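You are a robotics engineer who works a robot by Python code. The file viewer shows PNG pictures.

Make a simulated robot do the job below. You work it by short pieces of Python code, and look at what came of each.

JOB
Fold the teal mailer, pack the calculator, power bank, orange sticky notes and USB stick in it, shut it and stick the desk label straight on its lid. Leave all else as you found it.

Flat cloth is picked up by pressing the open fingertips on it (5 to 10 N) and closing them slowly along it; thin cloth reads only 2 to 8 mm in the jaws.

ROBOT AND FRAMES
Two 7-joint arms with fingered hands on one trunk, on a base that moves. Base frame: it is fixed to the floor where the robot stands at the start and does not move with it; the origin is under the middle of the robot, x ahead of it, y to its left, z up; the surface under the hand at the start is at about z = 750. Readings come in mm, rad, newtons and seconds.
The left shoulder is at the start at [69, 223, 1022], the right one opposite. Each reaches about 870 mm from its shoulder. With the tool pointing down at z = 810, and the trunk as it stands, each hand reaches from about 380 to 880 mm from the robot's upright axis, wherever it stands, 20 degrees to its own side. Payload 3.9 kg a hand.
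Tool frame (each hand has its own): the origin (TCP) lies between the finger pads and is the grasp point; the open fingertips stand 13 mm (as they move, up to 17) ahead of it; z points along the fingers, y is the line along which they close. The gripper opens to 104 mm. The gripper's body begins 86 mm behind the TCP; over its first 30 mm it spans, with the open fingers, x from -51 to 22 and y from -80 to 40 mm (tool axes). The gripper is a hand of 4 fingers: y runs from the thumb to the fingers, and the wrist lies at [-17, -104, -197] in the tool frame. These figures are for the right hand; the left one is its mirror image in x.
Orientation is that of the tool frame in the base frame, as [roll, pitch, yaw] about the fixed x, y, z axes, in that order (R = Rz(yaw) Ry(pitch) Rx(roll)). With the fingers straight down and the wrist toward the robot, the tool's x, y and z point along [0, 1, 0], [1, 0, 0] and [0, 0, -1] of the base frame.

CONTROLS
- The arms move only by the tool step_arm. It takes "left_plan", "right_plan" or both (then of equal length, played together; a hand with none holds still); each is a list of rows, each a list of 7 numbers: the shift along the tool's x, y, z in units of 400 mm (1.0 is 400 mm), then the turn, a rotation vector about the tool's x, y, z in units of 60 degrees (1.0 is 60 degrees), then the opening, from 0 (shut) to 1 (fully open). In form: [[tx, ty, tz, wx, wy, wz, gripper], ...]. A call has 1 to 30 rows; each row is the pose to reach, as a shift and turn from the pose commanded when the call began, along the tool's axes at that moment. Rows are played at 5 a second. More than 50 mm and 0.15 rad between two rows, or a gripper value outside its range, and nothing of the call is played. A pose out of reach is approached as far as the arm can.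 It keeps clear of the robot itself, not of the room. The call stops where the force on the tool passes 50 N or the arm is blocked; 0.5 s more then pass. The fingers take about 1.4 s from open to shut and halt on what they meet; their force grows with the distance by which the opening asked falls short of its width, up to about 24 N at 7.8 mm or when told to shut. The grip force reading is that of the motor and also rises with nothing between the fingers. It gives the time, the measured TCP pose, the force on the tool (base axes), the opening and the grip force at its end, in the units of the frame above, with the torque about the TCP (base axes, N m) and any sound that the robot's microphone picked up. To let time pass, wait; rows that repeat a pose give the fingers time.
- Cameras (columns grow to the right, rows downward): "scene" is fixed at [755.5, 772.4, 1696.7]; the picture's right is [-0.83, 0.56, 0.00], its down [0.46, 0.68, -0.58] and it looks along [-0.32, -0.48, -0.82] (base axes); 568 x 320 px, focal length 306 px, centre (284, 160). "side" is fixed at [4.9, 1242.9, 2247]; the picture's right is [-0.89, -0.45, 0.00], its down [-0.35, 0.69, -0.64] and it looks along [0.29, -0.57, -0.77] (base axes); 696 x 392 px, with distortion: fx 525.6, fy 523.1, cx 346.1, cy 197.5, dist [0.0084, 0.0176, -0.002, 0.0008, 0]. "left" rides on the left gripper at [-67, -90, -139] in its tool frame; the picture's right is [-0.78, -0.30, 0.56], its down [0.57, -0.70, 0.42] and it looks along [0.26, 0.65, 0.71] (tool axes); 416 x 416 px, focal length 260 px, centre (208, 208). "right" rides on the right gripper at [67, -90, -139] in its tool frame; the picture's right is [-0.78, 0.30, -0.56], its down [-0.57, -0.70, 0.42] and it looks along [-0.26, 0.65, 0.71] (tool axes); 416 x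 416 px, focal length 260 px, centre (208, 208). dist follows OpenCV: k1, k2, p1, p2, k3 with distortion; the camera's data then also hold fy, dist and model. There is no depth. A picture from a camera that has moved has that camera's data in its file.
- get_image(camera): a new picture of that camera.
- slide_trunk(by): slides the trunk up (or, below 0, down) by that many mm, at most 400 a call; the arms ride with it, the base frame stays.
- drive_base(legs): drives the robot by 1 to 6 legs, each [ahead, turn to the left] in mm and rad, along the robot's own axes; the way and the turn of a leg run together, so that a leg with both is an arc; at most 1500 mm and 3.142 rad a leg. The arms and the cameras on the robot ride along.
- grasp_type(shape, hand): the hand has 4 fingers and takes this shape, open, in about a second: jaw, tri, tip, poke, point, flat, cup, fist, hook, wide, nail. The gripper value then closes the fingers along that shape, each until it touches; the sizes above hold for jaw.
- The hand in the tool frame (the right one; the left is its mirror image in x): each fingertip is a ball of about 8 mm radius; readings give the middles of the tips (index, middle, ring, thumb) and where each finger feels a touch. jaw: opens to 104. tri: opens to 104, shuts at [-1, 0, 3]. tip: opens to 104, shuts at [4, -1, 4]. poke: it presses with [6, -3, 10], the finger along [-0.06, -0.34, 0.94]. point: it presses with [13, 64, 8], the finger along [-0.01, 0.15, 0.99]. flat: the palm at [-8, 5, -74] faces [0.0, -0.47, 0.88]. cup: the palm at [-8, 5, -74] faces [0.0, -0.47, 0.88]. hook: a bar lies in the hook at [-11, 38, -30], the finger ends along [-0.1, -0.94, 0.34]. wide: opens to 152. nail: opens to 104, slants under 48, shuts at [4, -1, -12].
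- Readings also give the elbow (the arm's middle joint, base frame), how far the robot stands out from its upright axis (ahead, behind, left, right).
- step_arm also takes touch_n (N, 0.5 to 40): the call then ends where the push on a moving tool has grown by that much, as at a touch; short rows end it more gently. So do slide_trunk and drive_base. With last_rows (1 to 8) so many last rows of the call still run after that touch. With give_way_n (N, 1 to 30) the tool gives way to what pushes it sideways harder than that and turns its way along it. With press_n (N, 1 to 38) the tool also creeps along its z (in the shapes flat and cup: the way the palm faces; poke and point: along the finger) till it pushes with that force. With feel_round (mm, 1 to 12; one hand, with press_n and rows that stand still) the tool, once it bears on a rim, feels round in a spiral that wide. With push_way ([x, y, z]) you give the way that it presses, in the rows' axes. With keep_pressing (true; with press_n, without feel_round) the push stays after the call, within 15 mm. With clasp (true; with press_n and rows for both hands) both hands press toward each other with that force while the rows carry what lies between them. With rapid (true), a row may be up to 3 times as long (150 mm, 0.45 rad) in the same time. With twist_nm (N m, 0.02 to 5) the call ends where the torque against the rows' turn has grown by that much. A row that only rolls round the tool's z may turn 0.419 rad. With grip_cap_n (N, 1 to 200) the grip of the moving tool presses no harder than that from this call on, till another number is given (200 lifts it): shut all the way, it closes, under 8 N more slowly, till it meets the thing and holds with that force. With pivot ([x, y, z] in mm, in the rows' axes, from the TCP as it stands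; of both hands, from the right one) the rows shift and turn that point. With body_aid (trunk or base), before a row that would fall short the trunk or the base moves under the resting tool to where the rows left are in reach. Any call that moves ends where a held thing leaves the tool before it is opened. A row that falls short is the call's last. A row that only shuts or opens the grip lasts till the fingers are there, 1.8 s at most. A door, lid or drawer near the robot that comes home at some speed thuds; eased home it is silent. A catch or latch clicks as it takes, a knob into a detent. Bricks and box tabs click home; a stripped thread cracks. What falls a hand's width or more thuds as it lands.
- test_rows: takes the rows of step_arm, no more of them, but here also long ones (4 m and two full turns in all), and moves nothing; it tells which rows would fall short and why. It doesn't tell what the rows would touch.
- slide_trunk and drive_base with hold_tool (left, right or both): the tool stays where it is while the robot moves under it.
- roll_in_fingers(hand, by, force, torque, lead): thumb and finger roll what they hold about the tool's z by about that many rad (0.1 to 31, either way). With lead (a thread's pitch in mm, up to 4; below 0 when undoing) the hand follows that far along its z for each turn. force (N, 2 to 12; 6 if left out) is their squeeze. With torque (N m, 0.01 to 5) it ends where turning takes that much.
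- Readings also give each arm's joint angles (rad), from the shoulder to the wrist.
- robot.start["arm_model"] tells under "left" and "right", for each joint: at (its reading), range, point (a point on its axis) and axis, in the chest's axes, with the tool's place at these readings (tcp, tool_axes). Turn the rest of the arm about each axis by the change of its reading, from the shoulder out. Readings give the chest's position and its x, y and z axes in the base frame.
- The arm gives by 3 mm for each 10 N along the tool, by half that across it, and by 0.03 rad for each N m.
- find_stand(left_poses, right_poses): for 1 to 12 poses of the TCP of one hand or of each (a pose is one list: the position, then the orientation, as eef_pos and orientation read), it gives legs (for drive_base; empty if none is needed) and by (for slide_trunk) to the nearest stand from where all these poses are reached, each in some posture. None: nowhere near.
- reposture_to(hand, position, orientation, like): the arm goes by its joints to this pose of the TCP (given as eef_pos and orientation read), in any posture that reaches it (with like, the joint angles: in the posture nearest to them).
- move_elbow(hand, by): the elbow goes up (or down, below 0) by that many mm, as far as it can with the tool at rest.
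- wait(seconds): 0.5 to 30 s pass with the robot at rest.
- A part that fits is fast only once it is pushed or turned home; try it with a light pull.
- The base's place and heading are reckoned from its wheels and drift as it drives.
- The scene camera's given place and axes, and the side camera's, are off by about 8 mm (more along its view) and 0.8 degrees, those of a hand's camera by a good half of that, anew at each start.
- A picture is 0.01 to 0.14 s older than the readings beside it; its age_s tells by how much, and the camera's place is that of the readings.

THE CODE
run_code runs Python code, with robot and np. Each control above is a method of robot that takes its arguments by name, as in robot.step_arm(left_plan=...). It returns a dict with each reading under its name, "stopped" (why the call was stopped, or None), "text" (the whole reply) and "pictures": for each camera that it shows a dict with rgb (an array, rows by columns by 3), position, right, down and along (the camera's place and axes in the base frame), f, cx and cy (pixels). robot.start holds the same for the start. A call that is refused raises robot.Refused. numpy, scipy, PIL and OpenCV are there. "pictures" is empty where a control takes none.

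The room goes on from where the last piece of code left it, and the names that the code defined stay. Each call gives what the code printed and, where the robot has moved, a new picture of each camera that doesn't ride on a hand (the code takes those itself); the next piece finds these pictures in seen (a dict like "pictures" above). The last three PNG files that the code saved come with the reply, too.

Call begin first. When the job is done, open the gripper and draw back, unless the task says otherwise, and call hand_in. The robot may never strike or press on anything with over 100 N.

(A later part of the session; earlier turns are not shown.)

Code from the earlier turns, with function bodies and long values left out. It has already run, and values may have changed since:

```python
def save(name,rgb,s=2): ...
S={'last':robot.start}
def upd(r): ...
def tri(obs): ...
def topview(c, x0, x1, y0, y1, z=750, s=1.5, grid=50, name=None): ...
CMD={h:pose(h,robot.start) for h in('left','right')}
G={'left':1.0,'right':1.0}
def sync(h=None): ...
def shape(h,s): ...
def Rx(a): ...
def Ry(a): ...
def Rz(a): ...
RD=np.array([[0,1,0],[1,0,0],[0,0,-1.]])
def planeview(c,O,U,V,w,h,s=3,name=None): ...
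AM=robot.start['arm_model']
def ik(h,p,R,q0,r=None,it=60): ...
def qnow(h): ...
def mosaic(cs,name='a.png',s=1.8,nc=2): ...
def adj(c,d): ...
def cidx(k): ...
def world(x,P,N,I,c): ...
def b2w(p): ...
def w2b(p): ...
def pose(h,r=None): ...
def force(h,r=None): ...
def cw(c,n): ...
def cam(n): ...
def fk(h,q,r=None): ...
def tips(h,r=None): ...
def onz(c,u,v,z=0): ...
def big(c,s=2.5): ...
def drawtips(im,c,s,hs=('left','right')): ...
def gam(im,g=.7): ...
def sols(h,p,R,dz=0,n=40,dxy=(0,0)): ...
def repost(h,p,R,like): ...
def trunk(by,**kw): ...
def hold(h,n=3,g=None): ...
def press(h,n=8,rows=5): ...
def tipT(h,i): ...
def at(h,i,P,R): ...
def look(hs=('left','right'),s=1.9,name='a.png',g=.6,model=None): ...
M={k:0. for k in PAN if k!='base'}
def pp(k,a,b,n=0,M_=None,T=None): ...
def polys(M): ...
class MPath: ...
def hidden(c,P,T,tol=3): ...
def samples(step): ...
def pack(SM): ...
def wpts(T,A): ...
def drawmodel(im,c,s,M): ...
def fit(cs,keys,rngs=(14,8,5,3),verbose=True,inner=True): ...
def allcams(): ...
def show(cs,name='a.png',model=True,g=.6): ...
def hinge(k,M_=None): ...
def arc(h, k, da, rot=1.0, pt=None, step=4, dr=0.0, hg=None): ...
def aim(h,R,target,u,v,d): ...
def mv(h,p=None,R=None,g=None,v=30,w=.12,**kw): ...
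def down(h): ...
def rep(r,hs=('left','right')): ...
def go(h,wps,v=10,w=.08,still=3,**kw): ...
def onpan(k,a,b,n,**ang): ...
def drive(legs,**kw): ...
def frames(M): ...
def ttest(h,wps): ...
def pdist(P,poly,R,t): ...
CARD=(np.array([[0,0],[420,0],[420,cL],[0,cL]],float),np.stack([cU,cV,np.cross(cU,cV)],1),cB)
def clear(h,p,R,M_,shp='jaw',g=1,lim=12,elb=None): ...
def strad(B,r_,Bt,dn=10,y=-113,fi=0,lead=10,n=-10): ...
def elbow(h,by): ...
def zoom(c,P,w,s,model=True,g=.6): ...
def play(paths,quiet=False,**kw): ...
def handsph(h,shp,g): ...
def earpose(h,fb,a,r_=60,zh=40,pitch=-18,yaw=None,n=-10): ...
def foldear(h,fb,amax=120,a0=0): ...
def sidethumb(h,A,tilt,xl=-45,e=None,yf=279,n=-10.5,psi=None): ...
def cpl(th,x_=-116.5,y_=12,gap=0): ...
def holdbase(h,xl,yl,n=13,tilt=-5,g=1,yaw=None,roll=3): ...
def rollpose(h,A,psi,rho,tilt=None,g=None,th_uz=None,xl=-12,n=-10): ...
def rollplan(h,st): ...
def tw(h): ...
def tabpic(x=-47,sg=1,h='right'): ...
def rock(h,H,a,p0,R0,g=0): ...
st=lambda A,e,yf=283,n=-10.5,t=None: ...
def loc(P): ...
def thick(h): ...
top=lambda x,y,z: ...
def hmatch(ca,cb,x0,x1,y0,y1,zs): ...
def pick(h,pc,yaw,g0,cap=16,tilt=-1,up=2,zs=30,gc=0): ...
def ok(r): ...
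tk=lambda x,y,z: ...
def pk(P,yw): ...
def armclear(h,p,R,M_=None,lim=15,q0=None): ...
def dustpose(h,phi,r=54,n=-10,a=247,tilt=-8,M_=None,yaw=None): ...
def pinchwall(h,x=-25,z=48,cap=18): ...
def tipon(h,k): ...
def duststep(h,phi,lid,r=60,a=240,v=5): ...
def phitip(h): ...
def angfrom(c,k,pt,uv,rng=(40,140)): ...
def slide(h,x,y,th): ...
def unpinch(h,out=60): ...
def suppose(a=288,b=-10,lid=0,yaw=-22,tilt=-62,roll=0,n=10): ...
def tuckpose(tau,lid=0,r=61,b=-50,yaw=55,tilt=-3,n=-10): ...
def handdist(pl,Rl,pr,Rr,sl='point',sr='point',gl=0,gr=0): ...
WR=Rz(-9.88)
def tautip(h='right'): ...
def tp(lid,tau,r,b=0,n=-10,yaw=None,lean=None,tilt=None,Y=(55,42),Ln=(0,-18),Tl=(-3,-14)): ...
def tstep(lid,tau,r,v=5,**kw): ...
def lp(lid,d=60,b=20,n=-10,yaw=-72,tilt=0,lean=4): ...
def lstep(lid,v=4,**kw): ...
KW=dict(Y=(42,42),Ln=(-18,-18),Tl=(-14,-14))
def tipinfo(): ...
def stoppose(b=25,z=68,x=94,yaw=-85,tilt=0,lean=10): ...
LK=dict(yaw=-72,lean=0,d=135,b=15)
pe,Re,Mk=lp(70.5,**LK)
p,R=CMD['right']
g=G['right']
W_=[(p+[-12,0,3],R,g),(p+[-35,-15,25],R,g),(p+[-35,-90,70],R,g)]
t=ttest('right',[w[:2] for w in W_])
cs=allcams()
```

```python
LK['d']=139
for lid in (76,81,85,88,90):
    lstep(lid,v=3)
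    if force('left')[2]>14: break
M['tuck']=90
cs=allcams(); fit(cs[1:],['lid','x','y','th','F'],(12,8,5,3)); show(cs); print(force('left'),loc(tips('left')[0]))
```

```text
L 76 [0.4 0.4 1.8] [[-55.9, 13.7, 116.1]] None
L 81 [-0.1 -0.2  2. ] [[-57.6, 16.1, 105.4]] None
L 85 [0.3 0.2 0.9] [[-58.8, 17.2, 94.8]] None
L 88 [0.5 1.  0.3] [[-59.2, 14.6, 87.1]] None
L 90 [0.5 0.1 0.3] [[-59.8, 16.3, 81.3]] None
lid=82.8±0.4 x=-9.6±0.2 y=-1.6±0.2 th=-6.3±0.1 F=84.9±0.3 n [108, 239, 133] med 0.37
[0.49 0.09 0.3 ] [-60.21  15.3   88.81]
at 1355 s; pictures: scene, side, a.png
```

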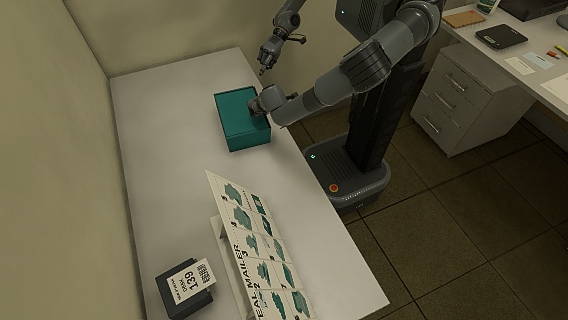

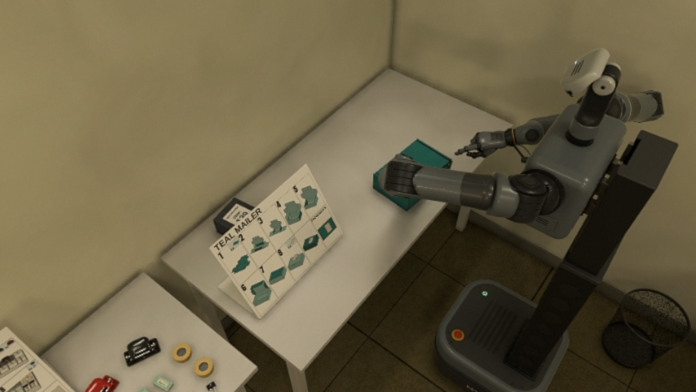

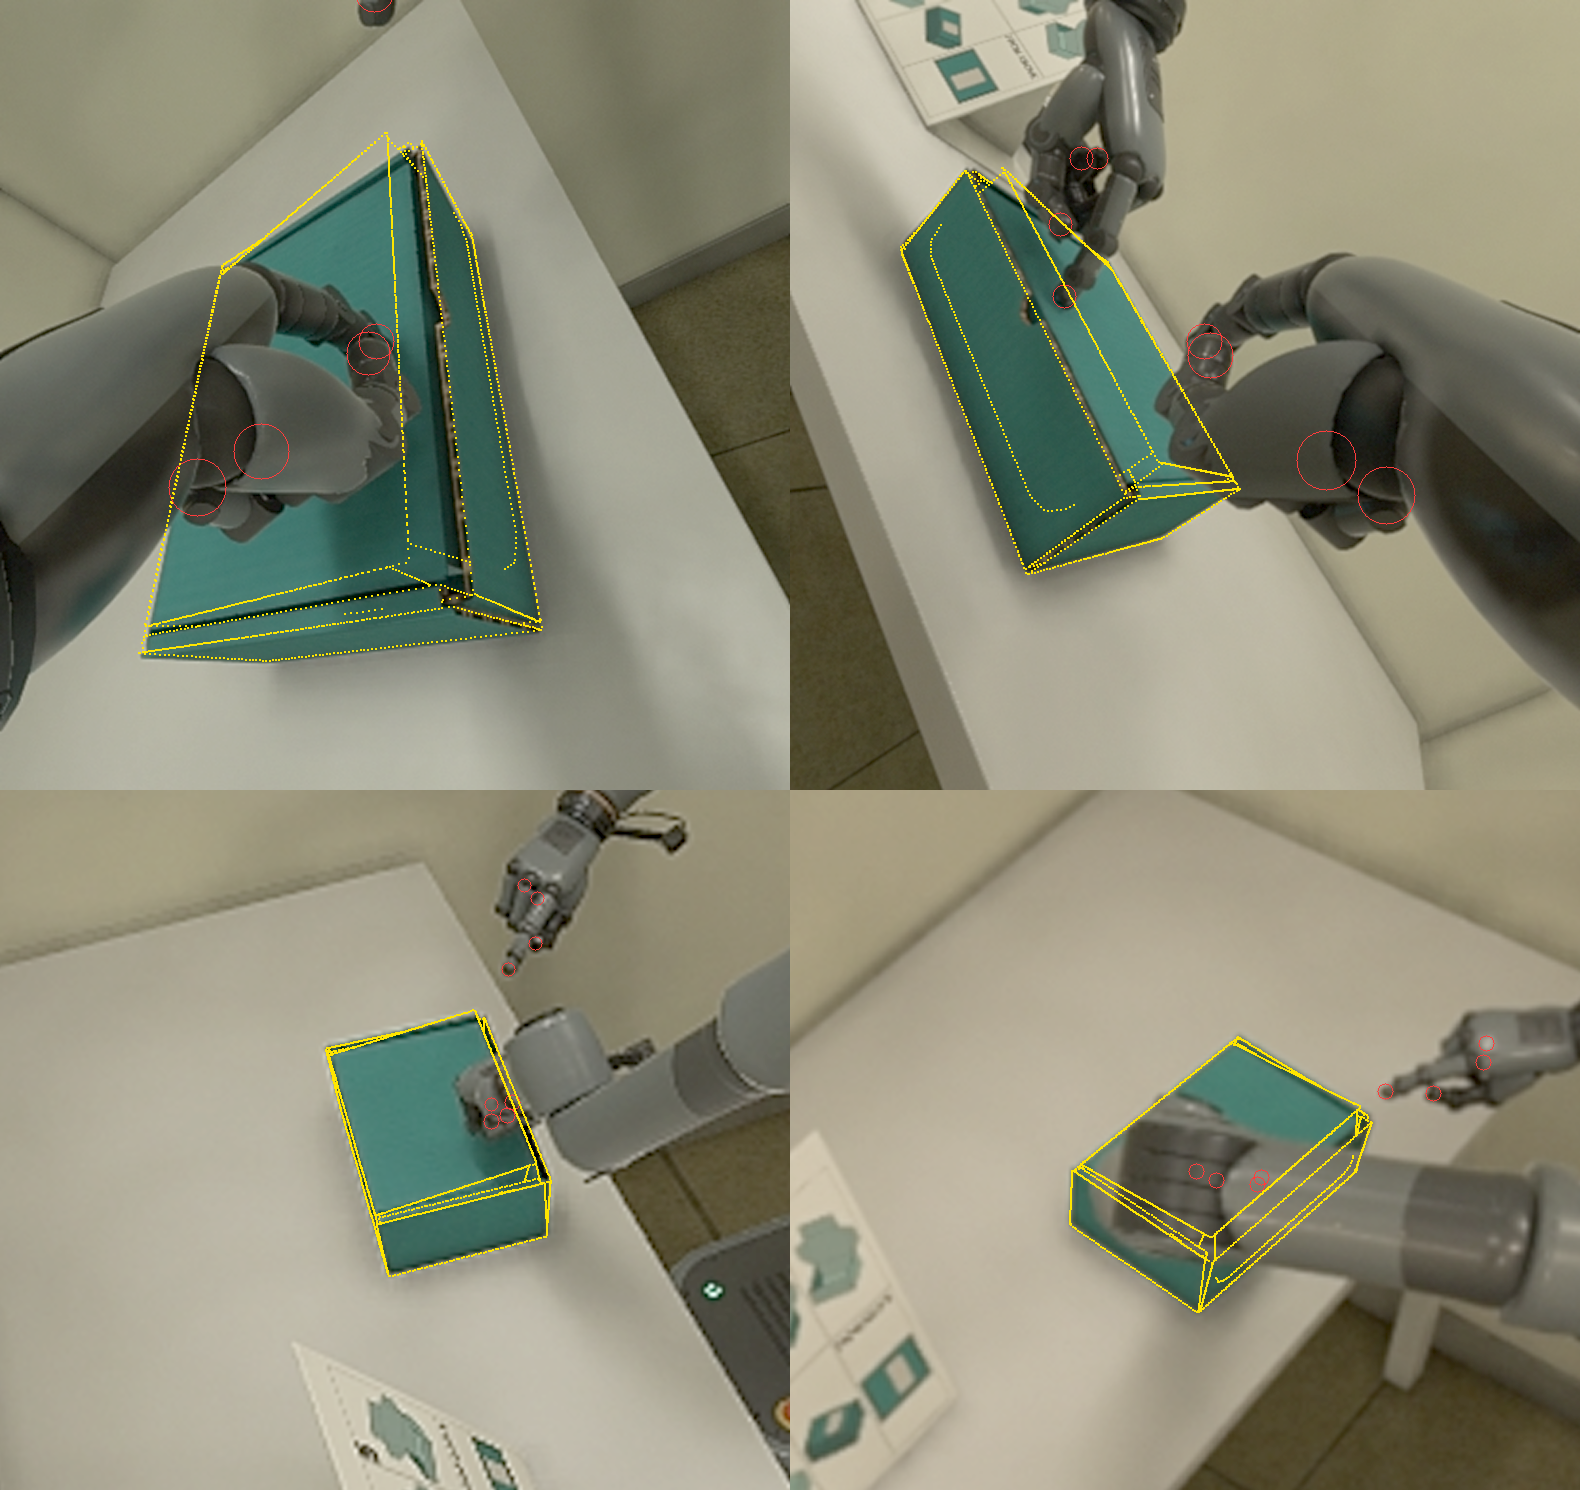

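```python
M['lid']=90
p,R=CMD['left'];g=G['left']
r=go('left',[(p+[0,0,-12],R,g)],v=1.5,still=1,touch_n=6)
print(r['stopped'],r.get('heard'),force('left'),tw('left'))
r=robot.wait(seconds=2); upd(r); print(force('left'),tw('left'))
p,R=CMD['left']
ok(go('left',[(p+[0,0,15],R,g)],v=3,still=3)); print(tw('left'))
ok(go('left',[(p+[-20,70,90],R,g)],v=12))
cs=allcams(); show(cs)
```

```text
L p [-67.9  86.4  86.1] F [0.4 1.1 2.9] w 0.0 gf 0.1 elb [-204.  415.  512.] T{'i': [-13, 62, 6]} | STOP stopped in row 6 (left hand): the force on the tool changed by as much as was asked; the c 
stopped in row 6 (left hand): the force on the tool changed by as much as was asked; the commanded pose now lies on the row's line, as far along as the tool got None [0.42 1.09 2.9 ] [[-60.7, 18.2, 80.1], None, None, None]
[-0.04  0.81  2.  ] [[-61.2, 16.9, 79.0], None, None, None]
L p [-67.9  84.8 100.3] F [-0.   0.   0.3] w 95.7 gf 0.1 elb [-204.  415.  530.]  |  
[]
L p [-88.4 154.8 176.7] F [ 0.2  0.1 -0.1] w 95.7 gf 0.1 elb [-257.  467.  591.]  |
at 1363 s; pictures: scene, side, a.png
```

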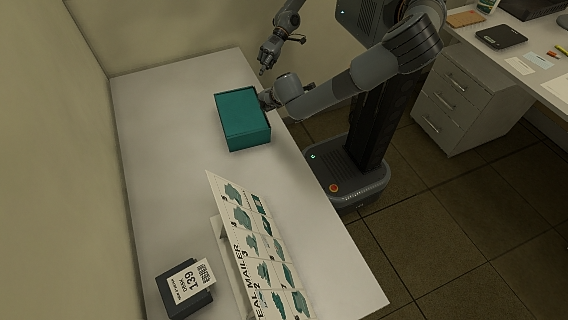

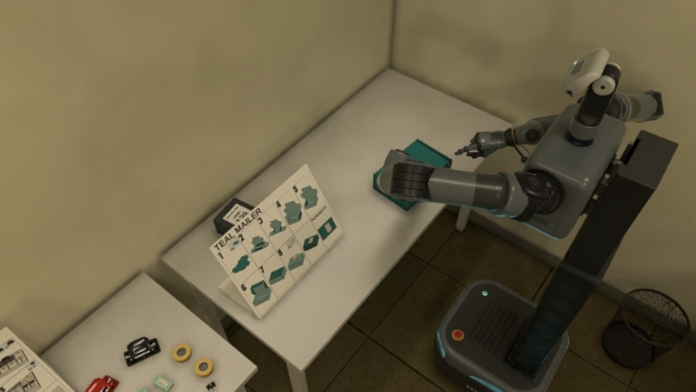

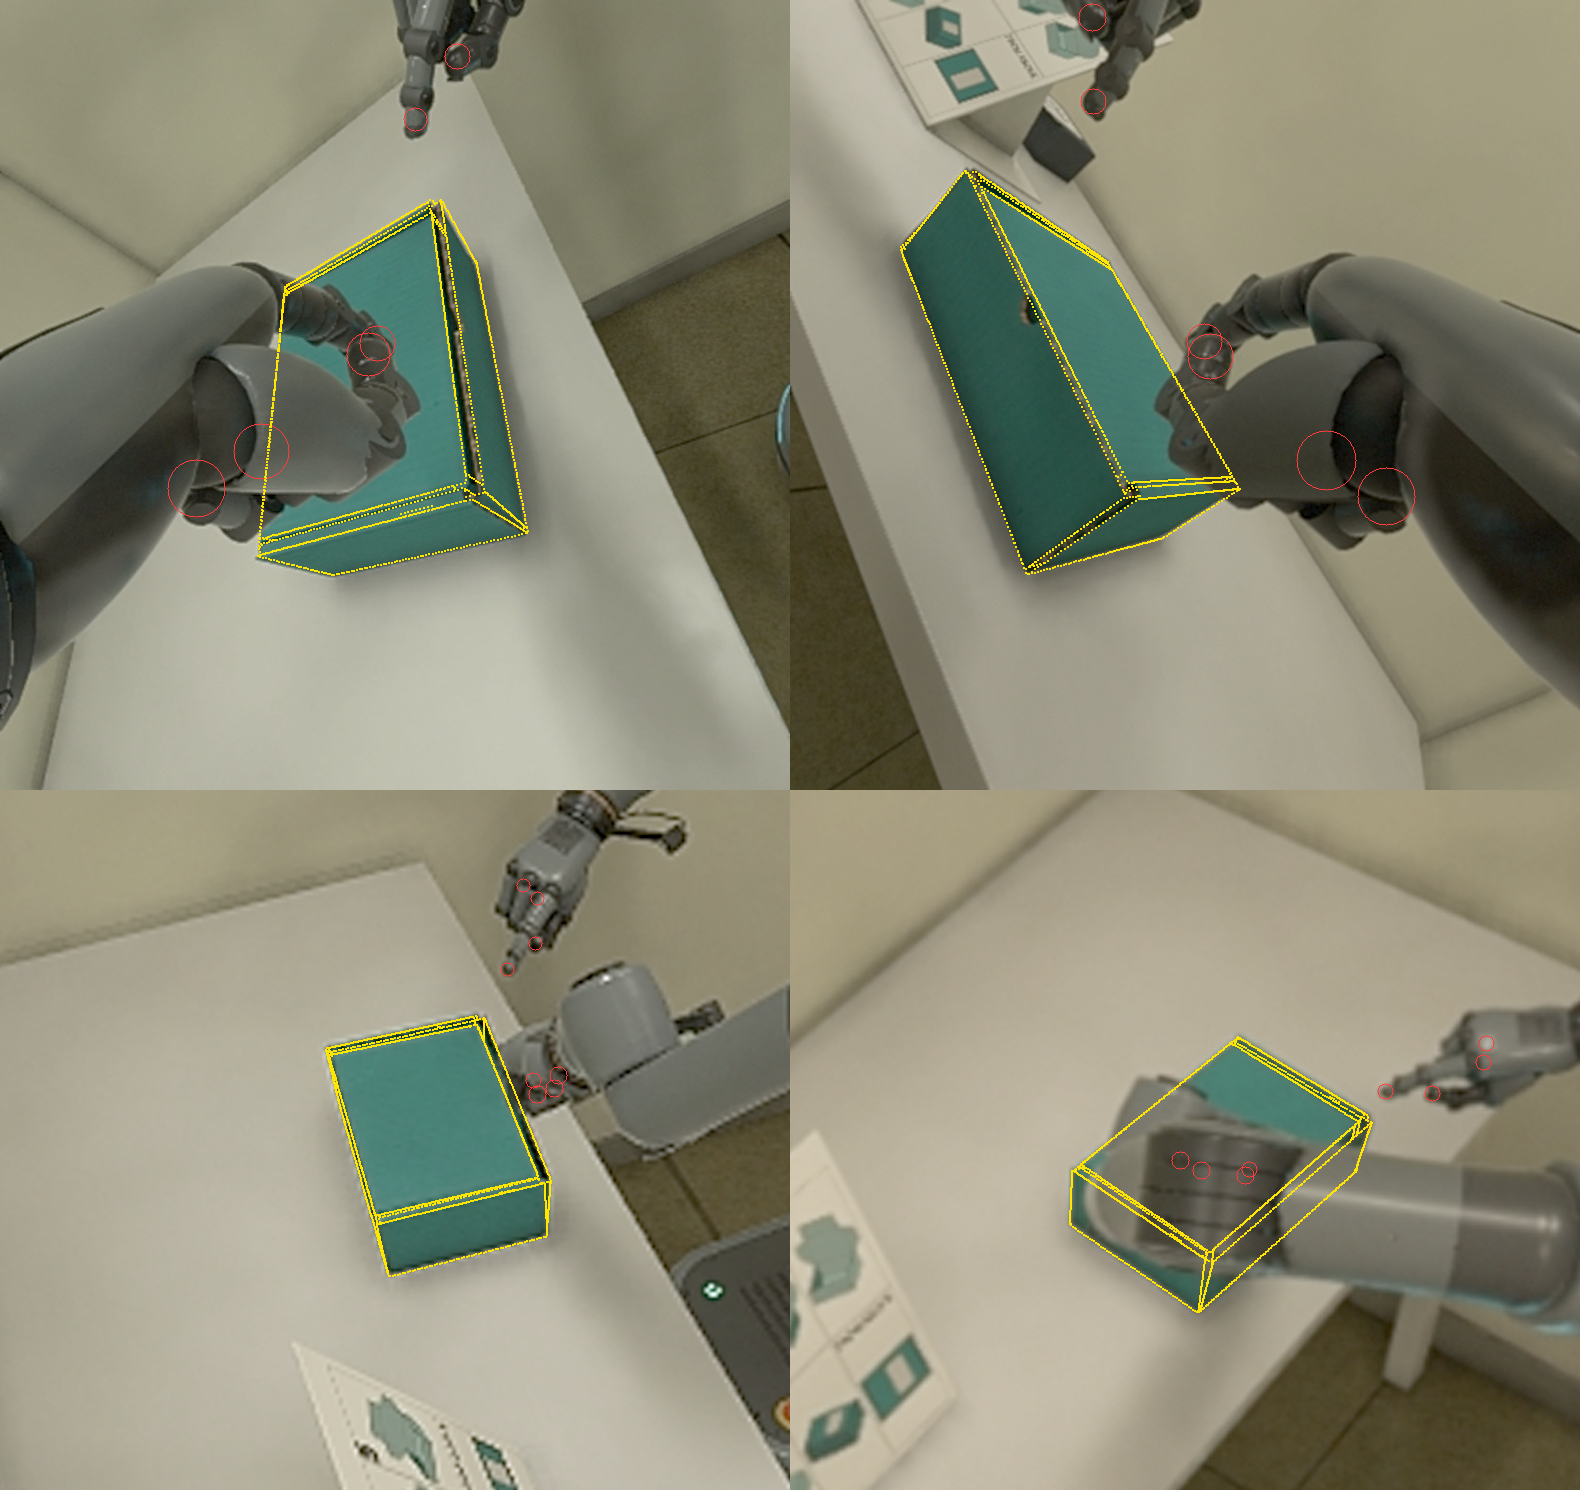

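```python
show(cs,model=False)
c=cs[2]; save('b.png',gam(c['rgb'][235:320,140:240],.7),10)
c=cs[3]; save('c.png',gam(c['rgb'][185:250,200:275],.7),12)
```

```text
at 1363 s; pictures: a.png, b.png, c.png
```

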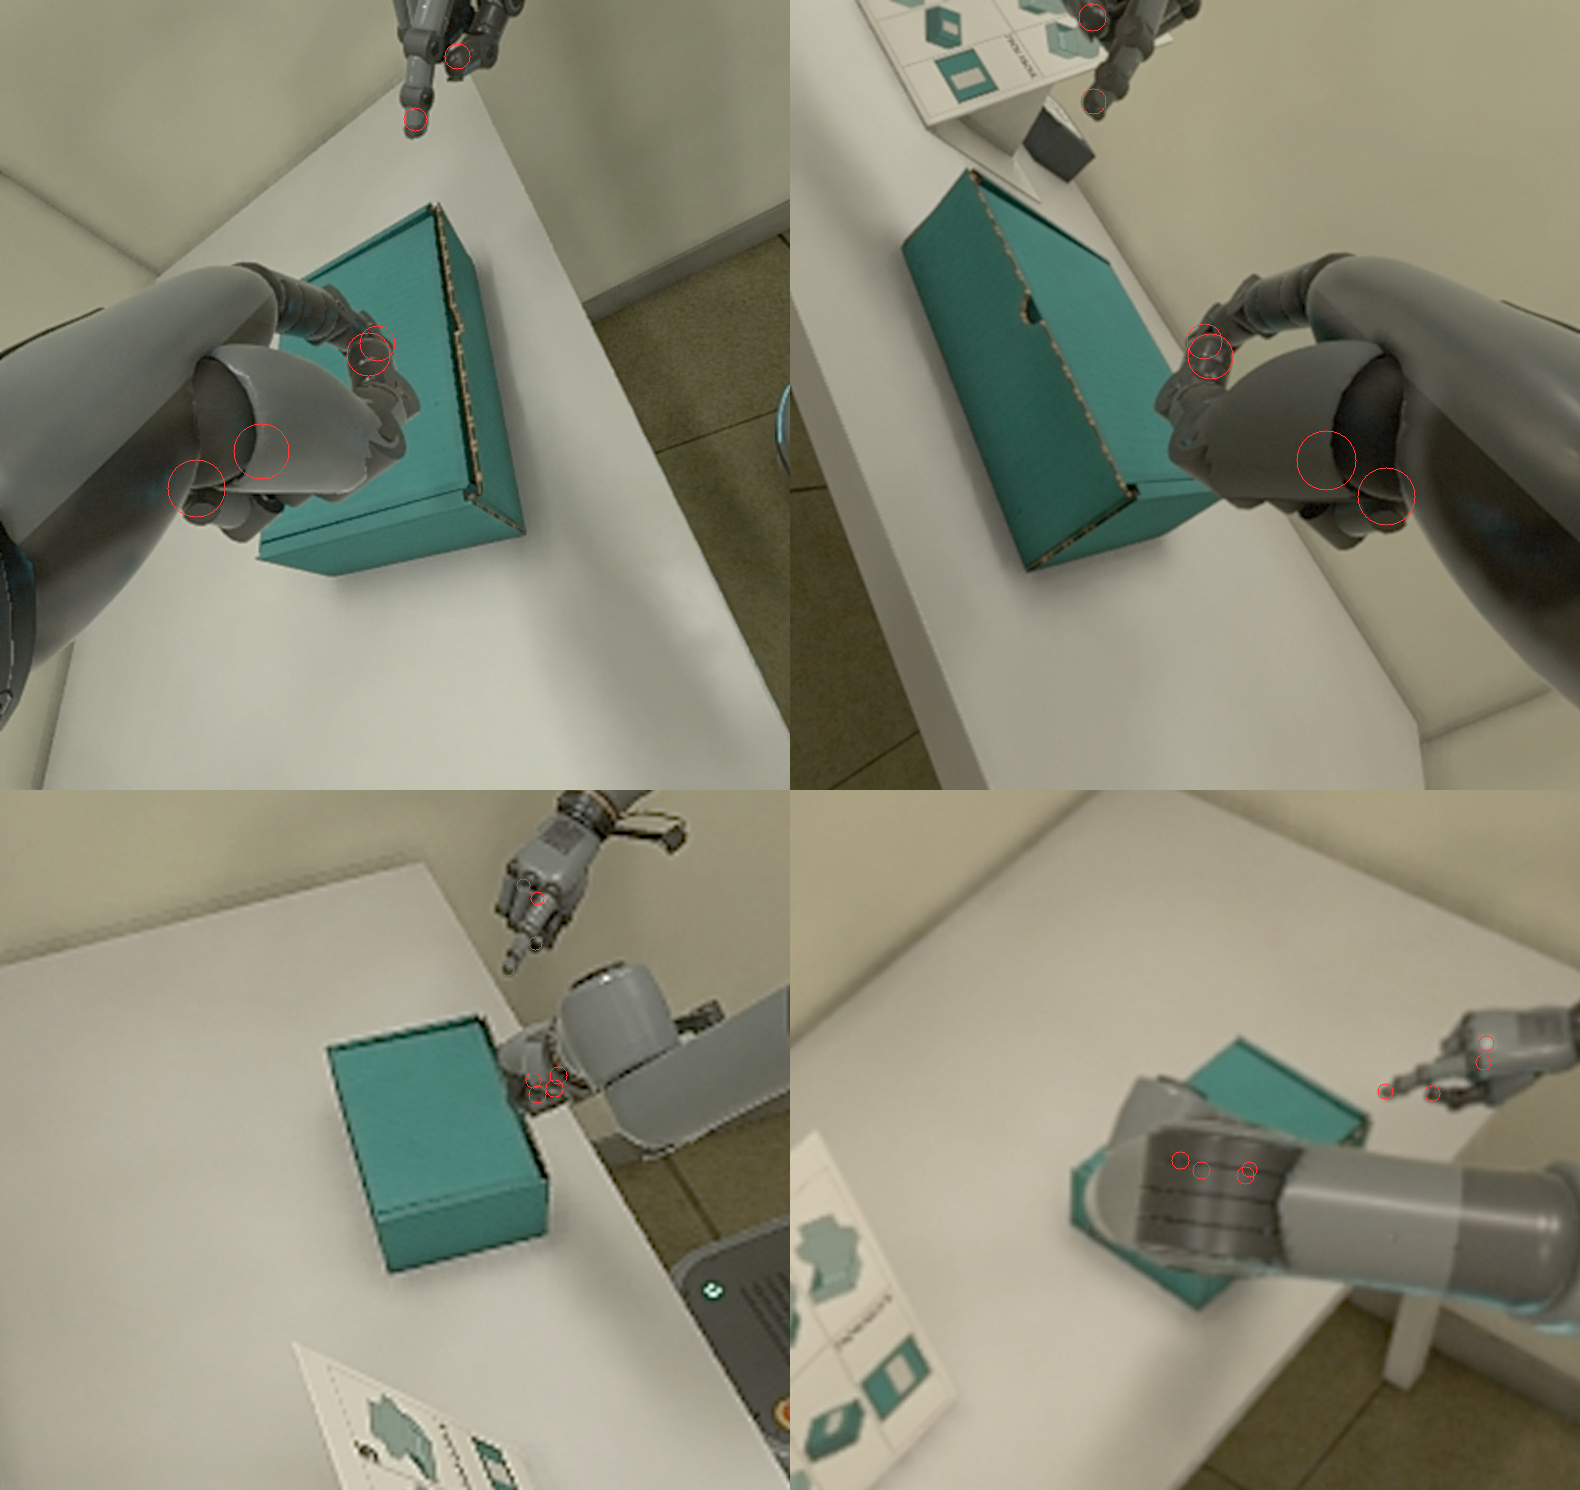

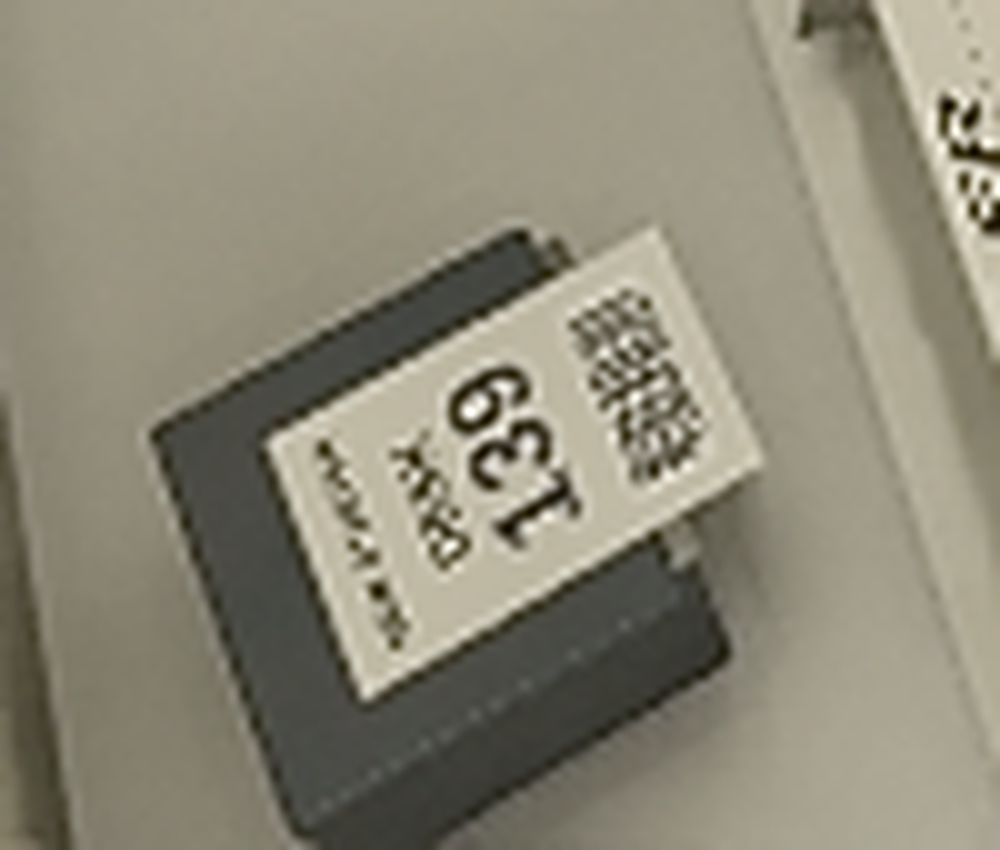

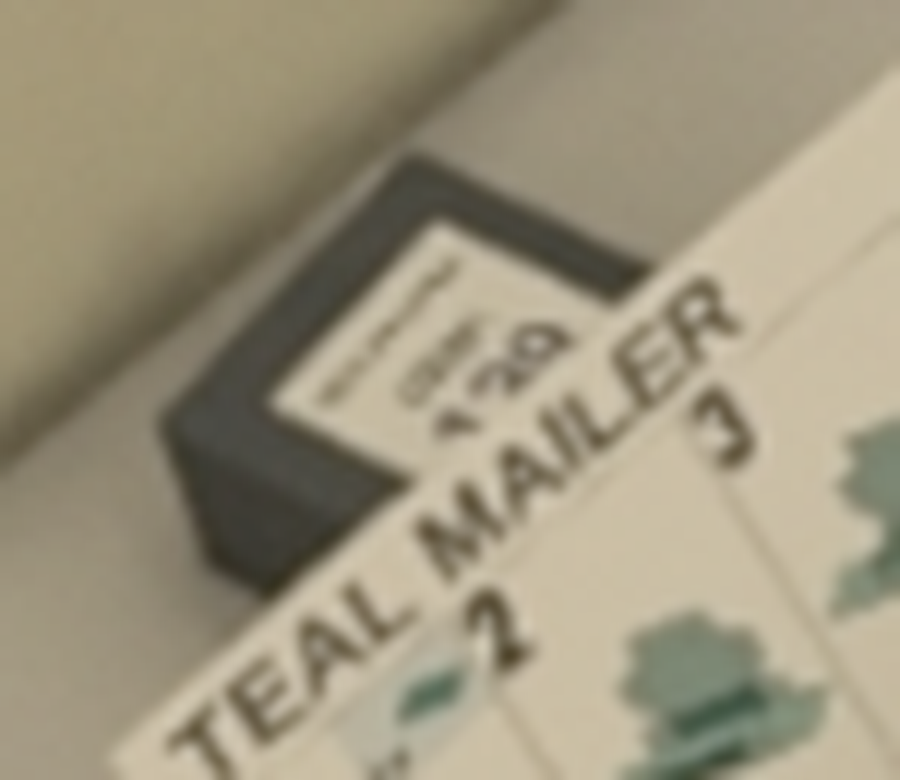

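```python
sc,sd=cs[2],cs[3]
for nm,a,b in (('A',(166.5,279),(236.7,203.5)),('B',(176.5,305),(222.3,218.6)),('pBR',(155,278),(234.3,197.5)),('pBL',(169,317),(213.3,220))):
    P,e=tri([(sc,*a),(sd,*b)]);print(nm,P.round(1),np.round(e,1))
for z in (60,75,90):
    print(z,[np.round(onz(sc,u,v,z)).tolist() for u,v in ((166.5,279),(176.5,305),(216.5,281.5),(205.5,257.2),(192,257.8),(207.5,294.5))])
print('base FL',onz(sc,213.3,300.5,0))
print(CARD)
im=topview(sc,-250,520,-100,900,0,1.1,50,'b.png')
im=topview(sd,-900,520,-600,1400,0,0.6,100,'c.png')
print(S['last']['text'][-900:])
```

```text
A [391.4 511.4  75.9] [0.4 0.4]
B [381.5 589.3  78.4] [1.2 1.2]
pBR [420.4 494.7  72.5] [0.8 0.8]
pBL [407.6 607.8  70.1] [2.1 2.1]
60 [[395.0, 505.0, 60.0], [385.0, 583.0, 60.0], [271.0, 569.0, 60.0], [279.0, 491.0, 60.0], [315.0, 476.0, 60.0], [303.0, 592.0, 60.0]]
75 [[392.0, 511.0, 75.0], [382.0, 587.0, 75.0], [269.0, 574.0, 75.0], [278.0, 497.0, 75.0], [313.0, 483.0, 75.0], [301.0, 596.0, 75.0]]
90 [[388.0, 516.0, 90.0], [379.0, 592.0, 90.0], [268.0, 579.0, 90.0], [276.0, 503.0, 90.0], [311.0, 489.0, 90.0], [299.0, 600.0, 90.0]]
base FL [299.75 596.78   0.  ]
(array([[  0.  ,   0.  ],
       [420.  ,   0.  ],
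       [420.  , 284.94],
       [  0.  , 284.94]]), array([[ 0.  ,  0.46,  0.89],
       [ 1.  ,  0.  ,  0.  ],
       [ 0.  ,  0.89, -0.46]]), array([ 51.08, 350.23,   0.  ]))
left_joint angles: [1.775, 1.119, -2.316, 1.936, -0.293, 0.279, 1.644]
left_elbow: [243.2, 468.7, 1341.4]
right_eef_pos: [228.7, -134.7, 884.6]
right_orientation: [2.66, 0.21, 2.006]
right_wrist_force: [1.1, -0.4, 0.0]
right_mean force: [0.19, -0.3, -0.16]
right_ft_torque: [0.03, -0.01, 0.02]
right_grip_width: 96.0
right_gripper_force: 0.0
right_shape: point
right_fingertips: [[13.2, 63.6, -0.1], [-11.0, -7.5, -56.4], [-29.8, -8.7, -60.5], [18.8, 30.0, -26.3]]
right_joint angles: [-0.667, 1.124, -0.159, 2.199, -1.847, 0.031, 2.393]
right_elbow: [-234.5, -334.4, 1133.9]
left joints allow a turn about the tool's z of: [6.283, -2.618]
trunk travel left (down, up): [-691.0, 249.0]
robot x, y, heading: [-117.5, 124.6, -0.153]
stands out: [519.0, 243.0, 476.0, 552.0]
chest position: [-116.6, 126.0, 1238.6]
chest axes: [[0.9882, -0.153, -0.0002], [0.153, 0.9882, 0.0001], [0.0002, -0.0002, 1.0]]
at 1363 s; pictures: b.png, c.png
```

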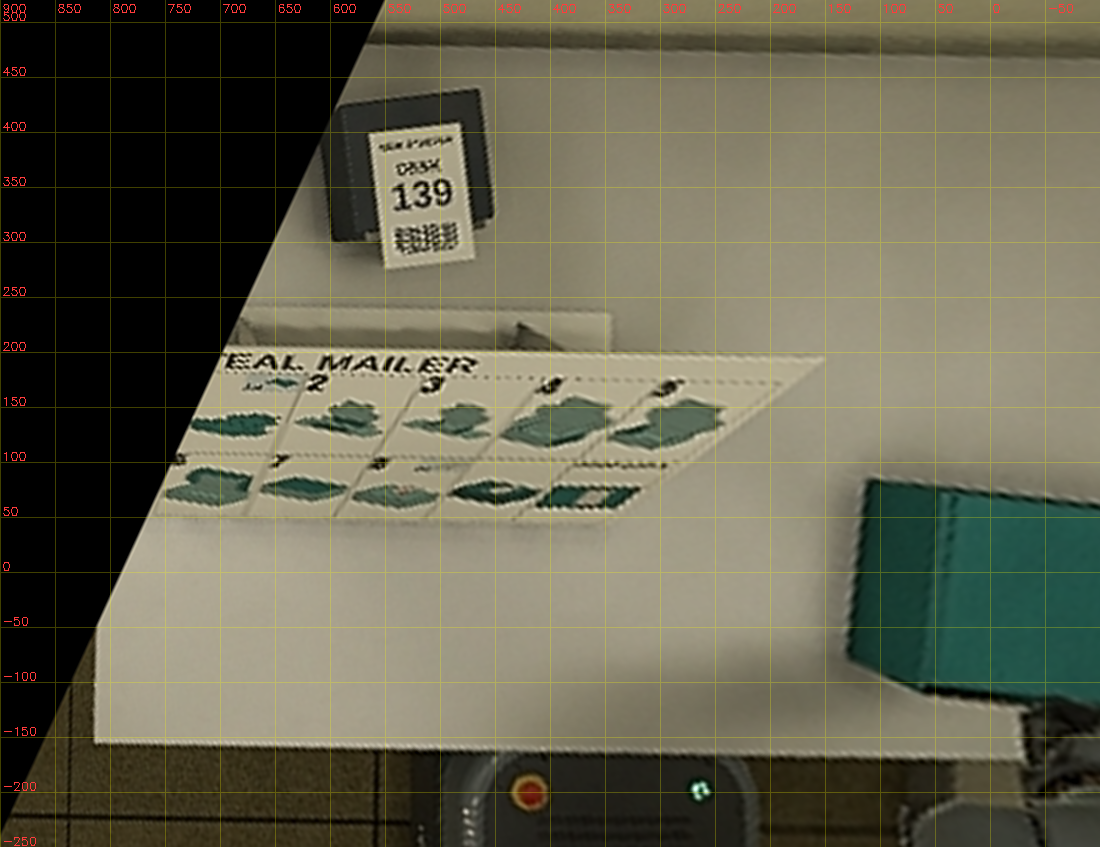

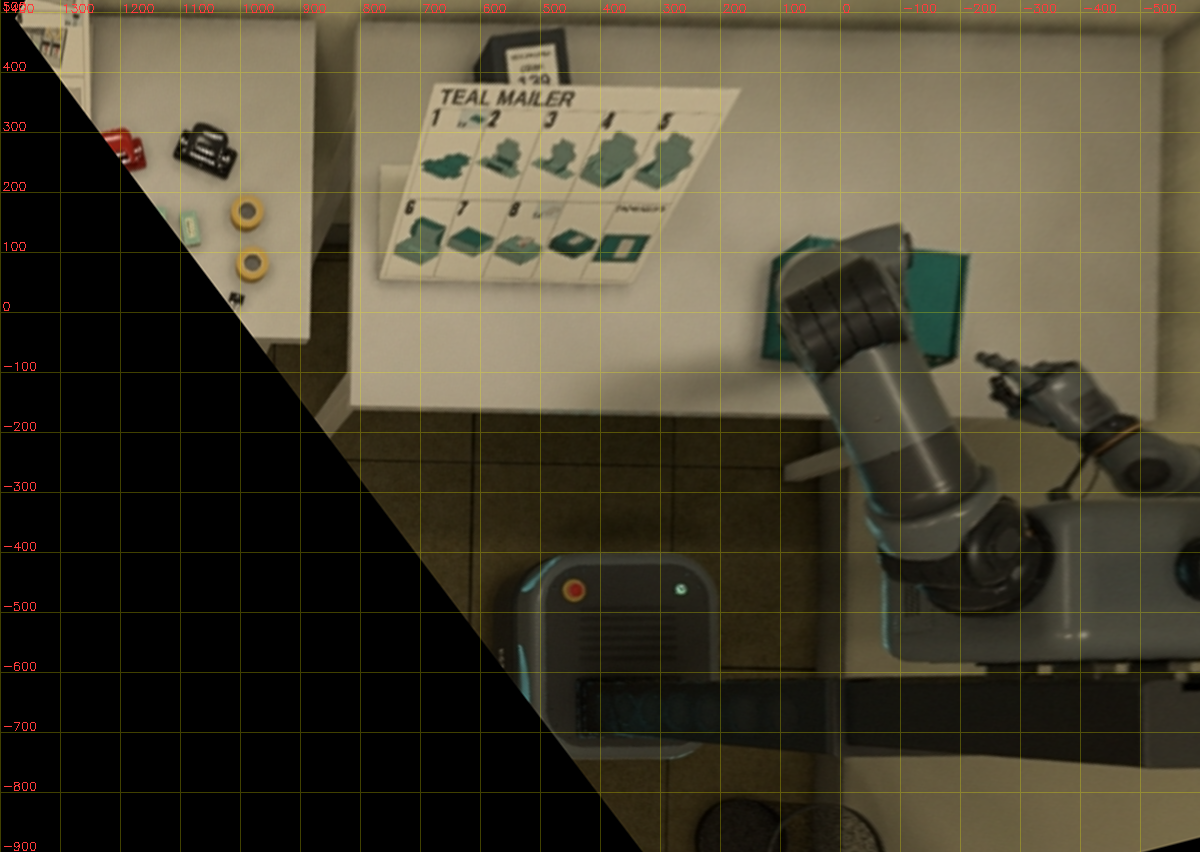

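```python
def fakeR(x,y,hd,z):
    C=WR@Rz(hd); return {'chest axes':C.T.tolist(),'chest position':w2b([x,y,z]).tolist()}
LA=6.8
def RU(yaw,pitch=0):   # thumb up, tool z along heading yaw, pitched down
    B=np.array([[0,0,1.],[-1,0,0],[0,-1,0]])  # columns: x=-Y, y=-Z, z=+X
    return Rz(yaw)@Ry(pitch)@B
Rp=RU(90+LA); print(Rp.round(2),np.linalg.det(Rp))
u=Rz(LA)@[1,0,0];w_=Rz(LA)@[0,1,0]
Dc=np.array([278,497,75.]); pk=Dc+u*11+w_*14
rng=np.random.default_rng(0)
def sols(h,p,R,r,n=25):
    lo,hi=np.array(AM[h]['range']).T;o=[]
    for i in range(n):
        q,e=ik(h,p,R,lo+(hi-lo)*rng.uniform(.15,.85,7),r,it=80)
        if e<.005:
            pts=fk(h,q,r)[2]
            P=np.vstack([pts[i]+(pts[i+1]-pts[i])*s for i in (1,2,3,4,5) for s in np.linspace(0,1,8)])
            o.append((round(float(np.min(np.minimum(q-lo,hi-q))),2),q.round(2),pts[3].round(),round(pdist(P,*CARD).min()-52),round(P[:,2].min()-55)))
    return sorted(o,key=lambda s:-s[0])
for st in ((-330,300,25,489),(-300,350,20,489),(-280,380,15,450),(-300,300,35,450)):
    r=fakeR(*st); s=sols('right',pk,Rp,r); print(st,len(s))
    for a in s[:4]: print('   ',a)
print(clear('right',pk,Rp,M,'jaw',.3))
```

```text
[[ 0.99  0.   -0.12]
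 [ 0.12  0.    0.99]
 [ 0.   -1.    0.  ]] 1.0
(-330, 300, 25, 489) 24
    (0.95, array([ 0.88,  0.74, -1.54,  0.98, -0.25,  0.61, -1.93]), array([ 94.,  96., 359.]), 70, 91)
    (0.94, array([ 0.87,  0.74, -1.52,  0.98, -0.28,  0.62, -1.92]), array([ 93.,  96., 357.]), 70, 91)
    (0.93, array([ 0.93,  0.75, -1.63,  1.01, -0.12,  0.59, -1.99]), array([ 99.,  98., 368.]), 69, 91)
    (0.85, array([ 0.7 ,  0.65, -1.11,  0.88, -0.77,  0.74, -1.72]), array([ 68.,  96., 319.]), 70, 91)
(-300, 350, 20, 489) 19
    (1.04, array([ 0.85,  0.79, -1.52,  1.12, -0.34,  0.59, -1.92]), array([100.,  92., 360.]), 71, 91)
    (0.99, array([ 0.54,  0.66, -0.77,  1.39,  1.68, -0.82,  2.01]), array([ 52.,  87., 298.]), 62, 91)
    (0.98, array([ 0.6 ,  0.66, -0.99,  1.01, -0.97,  0.79, -1.66]), array([ 62.,  95., 305.]), 70, 91)
    (0.96, array([ 0.53,  0.59, -0.8 ,  0.99, -1.18,  0.87, -1.61]), array([ 48., 103., 288.]), 68, 91)
(-280, 380, 15, 450) 22
    (1.18, array([ 0.73,  0.8 , -1.21,  1.22, -0.82,  0.71, -1.62]), array([ 81.,  76., 305.]), 75, 92)
    (1.14, array([ 0.64,  0.74, -1.02,  1.19, -1.02,  0.8 , -1.55]), array([ 66.,  80., 283.]), 75, 91)
    (1.0, array([ 0.5 ,  0.6 , -0.71,  1.16, -1.34,  0.96, -1.48]), array([ 39.,  96., 246.]), 71, 91)
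    (0.94, array([ 0.96,  0.87, -1.62,  1.31, -0.32,  0.56, -1.88]), array([110.,  81., 355.]), 74, 91)
(-300, 300, 35, 450) 25
    (1.22, array([ 0.32,  0.87, -0.65,  1.3 , -1.16,  0.75, -1.42]), array([ 91.,  54., 270.]), 80, 91)
    (1.22, array([ 0.33,  0.87, -0.66,  1.3 , -1.15,  0.74, -1.43]), array([ 91.,  54., 271.]), 80, 91)
    (1.21, array([ 0.33,  0.87, -0.66,  1.3 , -1.15,  0.74, -1.43]), array([ 92.,  54., 271.]), 80, 91)
    (1.2, array([ 0.38,  0.94, -0.8 ,  1.32, -1.01,  0.67, -1.47]), array([104.,  51., 288.]), 80, 91)
at 1363 s; pictures: none, as the robot has not moved
```

```python
print('cabinet',onz(sc,452,158,-750),onz(sc,405,115,-750),'bin',onz(sd,645,318,-450),'legs',onz(sd,300,385,-600), onz(sd,462,228,-750))
WLc=[(np.array([-170,260,300.]),Rz(-45)@Ry(-25)@RD,G['left'])]
WRc=[(np.array([-160,-130,300.]),Rz(40)@Ry(-25)@RD,G['right'])]
for h_,W_ in (('left',WLc),('right',WRc)):
    t=ttest(h_,[w[:2] for w in W_]); assert t.startswith('every'),t
ok(go('left',WLc,v=20)); ok(go('right',WRc,v=20))
print(qnow('left').round(2),qnow('right').round(2))
r=drive([[0,np.radians(62)],[175,0],[0,np.radians(-35)]])
print(r['stopped'],r['robot x, y, heading'])
```

```text
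cabinet [-1372.1    208.36  -750.  ] [-1333.68  -255.83  -750.  ] bin [-975.2  -298.91 -450.  ] legs [  -1.    710.04 -600.  ] [ -98.22 -483.17 -750.  ]
L p [-171.9  259.1  299.8] F [-0.3  0.3 -0.1] w 95.7 gf 0.1 elb [-570.  554.  538.]  |  
R p [-159.3 -127.1  300.6] F [-0.1  0.   0.1] w 96.0 gf 0.1 elb [-583. -424.  435.]  |  
[ 1.87  2.32 -2.54  2.52 -0.69  0.22  1.74] [-0.79  1.23  0.47  2.4  -1.38  0.49  2.55]
L p [-225.   567.6  300.6] F [-1.6  0.3  0.4] w 95.7 gf 0.1 elb [-716.  649.  537.]  | R p [-39.7 228.  300.2] F [ 0.1 -0.1  0.7] w 96.0 gf 0.0 elb [-287. -227.  434.]  |  
chest [-478.91  224.63  487.8 ]
None [-13.3, 264.8, 0.32]
at 1375 s; pictures: scene, side
```

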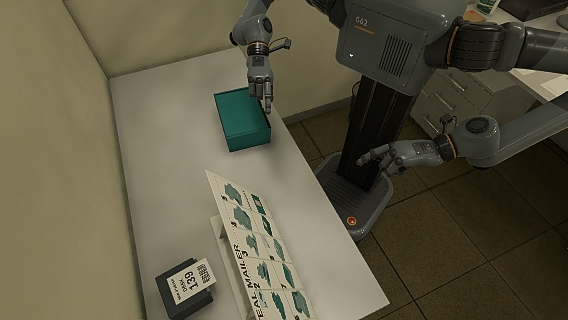

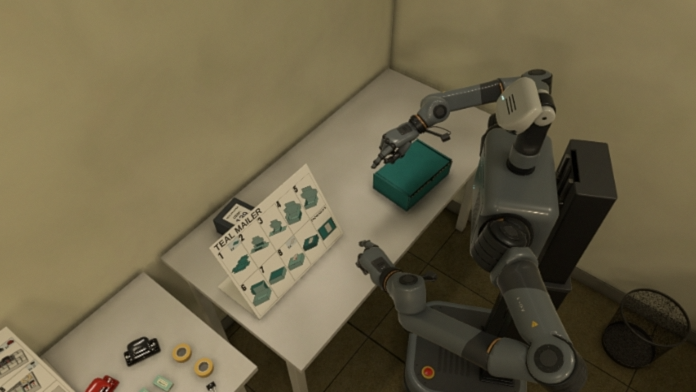

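```python
h='right'
W_=[(np.array([50,30,320.]),Rz(55)@Ry(-35)@RD,G[h])]
t=ttest(h,[w[:2] for w in W_]); assert t.startswith('every'),t
ok(go(h,W_,v=22))
pT,RT=np.array([90,40,300.]),RU(70,10)
q1,e=ik(h,pT,RT,[0.4,0.9,-1.3,1.6,-0.3,0.5,-1.9]); print(q1.round(2),e)
q0=qnow(h);print(q0.round(2))
for s in np.linspace(0,1,7):
    p,R,pts,_=fk(h,q0+(q1-q0)*s); print(p.round(),'wrist',pts[5].round(),'elb',pts[3].round(),clear(h,p,R,M,'jaw',1,lim=60))
```

```text
R p [ 50.7  31.3 319.9] F [ 0.4 -0.2 -0.1] w 96.0 gf 0.0 elb [-382. -198.  362.]  |  
[ 0.07  2.49 -1.14  2.2   0.61  0.71 -2.41] 9.198667070141948e-05
[-0.83  0.76  0.73  2.04 -0.96  0.87  1.94]
[ 50.  31. 321.] wrist [ -50. -141.  423.] elb [-383. -196.  361.] 
[ 41. 153. 323.] wrist [ -0. -47. 412.] elb [-300. -213.  386.] 
[ 15. 231. 311.] wrist [ 17.  25. 395.] elb [-231. -213.  432.] 
[ -1. 258. 286.] wrist [ 21.  54. 373.] elb [-183. -199.  494.] 
[ 11. 232. 260.] wrist [ 26.  34. 362.] elb [-163. -176.  566.] 
[ 50. 156. 258.] wrist [ 30. -30. 380.] elb [-174. -146.  639.] 
[ 90.  40. 300.] wrist [  14. -119.  437.] elb [-216. -112.  701.]
at 1377 s; pictures: scene, side
```

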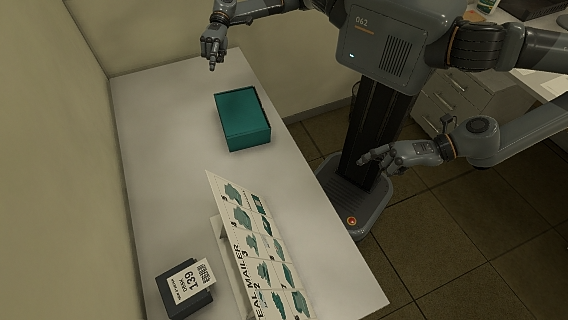

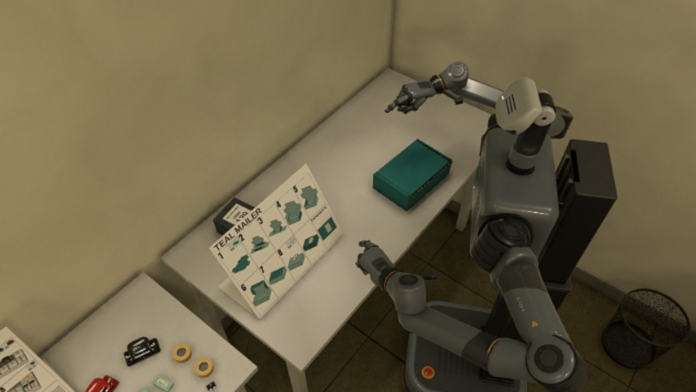

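```python
pT,RT=np.array([210,100,235.]),RU(80,0)
ss=sols(h,pT,RT,None,30)
for a in ss[:10]: print(a)
cand=[a for a in ss if a[1][6]<0 and a[1][5]>0]
q1=cand[0][1].astype(float);q1,e=ik(h,pT,RT,q1)
for s in np.linspace(0,1,7):
    p,R,pts,_=fk(h,q0+(q1-q0)*s); print(p.round(),'wrist',pts[5].round(),'elb',pts[3].round(),clear(h,p,R,M,'jaw',1,lim=60))
```

```text
(1.05, array([ 0.01,  1.51, -0.52,  1.37, -0.4 ,  0.92, -1.77]), array([-153., -180.,  457.]), 349, 251)
(0.95, array([-0.08,  1.28, -0.17,  1.29, -0.8 ,  1.06, -1.58]), array([-169., -175.,  399.]), 349, 251)
(0.91, array([ 0.24,  1.66, -0.91,  1.44, -0.12,  0.86, -1.94]), array([-139., -173.,  496.]), 349, 251)
(0.86, array([-0.07,  1.16, -0.03,  1.27, -0.98,  1.15, -1.51]), array([-174., -166.,  371.]), 349, 251)
(0.82, array([-0.11,  1.1 ,  0.21,  1.63,  1.9 , -1.18,  2.04]), array([-184., -166.,  360.]), 349, 251)
(0.79, array([-0.06,  1.07,  0.07,  1.26, -1.12,  1.22, -1.48]), array([-177., -157.,  351.]), 350, 251)
(0.77, array([-0.05,  1.05,  0.09,  1.26, -1.14,  1.23, -1.47]), array([-177., -154.,  347.]), 349, 251)
(0.68, array([-0.06,  0.93,  0.31,  1.64,  1.73, -1.32,  2.08]), array([-189., -143.,  321.]), 349, 251)
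(0.56, array([-0.1 ,  1.43, -0.06,  1.59,  2.3 , -0.96,  1.88]), array([-163., -184.,  442.]), 349, 251)
(0.54, array([ 0.03,  0.79,  0.38,  1.25, -1.52,  1.46, -1.42]), array([-179., -110.,  294.]), 349, 223)
[ 50.  31. 321.] wrist [ -50. -141.  423.] elb [-383. -196.  361.] 
[ 84.  68. 289.] wrist [  -1. -112.  389.] elb [-331. -201.  357.] 
[116. 103. 263.] wrist [ 40. -82. 361.] elb [-283. -201.  362.] 
[145. 129. 245.] wrist [ 75. -60. 340.] elb [-239. -197.  375.] 
[170. 140. 234.] wrist [106. -53. 326.] elb [-202. -192.  397.] 
[191. 132. 231.] wrist [134. -62. 325.] elb [-173. -186.  425.] 
[210. 100. 235.] wrist [159. -91. 339.] elb [-153. -180.  457.]
at 1377 s; pictures: none, as the robot has not moved
```

```python
r=repost(h,pT,RT,q1); print(r['stopped'])
r=shape(h,'tri'); sync(h); print(r['right_fingertips'])
r=play({h:hold(h,6,g=.3)},quiet=True); print(r['right_fingertips'],r['right_grip_width'])
W_=[(np.array([215,190,215.]),RU(88,0),.3)]
t=ttest(h,[w[:2] for w in W_]); assert t.startswith('every'),t
ok(go(h,W_,v=20))
r=drive([[190,0]],hold_tool='right'); print(r['stopped'],r['robot x, y, heading'],qnow(h).round(2))
cs=allcams(); save('b.png',gam(cs[1]['rgb'],.7),2.5)
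```

```text
R p [210.7 100.7 234.1] F [ 0.8  0.2 -0.1] w 96.0 gf 0.1 elb [-151. -180.  459.]  |  
[ 0.01  1.51 -0.53  1.36 -0.4   0.91 -1.78]
None
[[12.6, 58.6, 2.1], [-10.9, 54.1, 4.9], [-30.2, -7.3, -55.3], [1.9, -54.1, 3.5]]
[[8.7, 22.6, 3.7], [-11.5, 24.3, 3.0], [-29.9, -7.3, -53.3], [0.0, -23.6, 1.8]] 30.6
R p [214.1 188.2 216.1] F [-0.2  0.5 -0.4] w 30.6 gf 0.0 elb [-113. -140.  420.]  |  
L p [-59.4 656.  300.8] F [-0.9 -0.3 -0.5] w 95.7 gf 0.0 elb [-551.  739.  541.]  | R p [210.5 186.7 216. ] F [ 0.5 -0.3  0.8] w 30.6 gf 0.0 elb [ -76. -131.  512.]  |  
chest [-313.73  312.47  491.1 ]
None [160.6, 327.3, 0.32] [-0.96  1.57  0.15  1.84 -0.32  0.78 -2.04]
at 1391 s; pictures: scene, side, b.png
```

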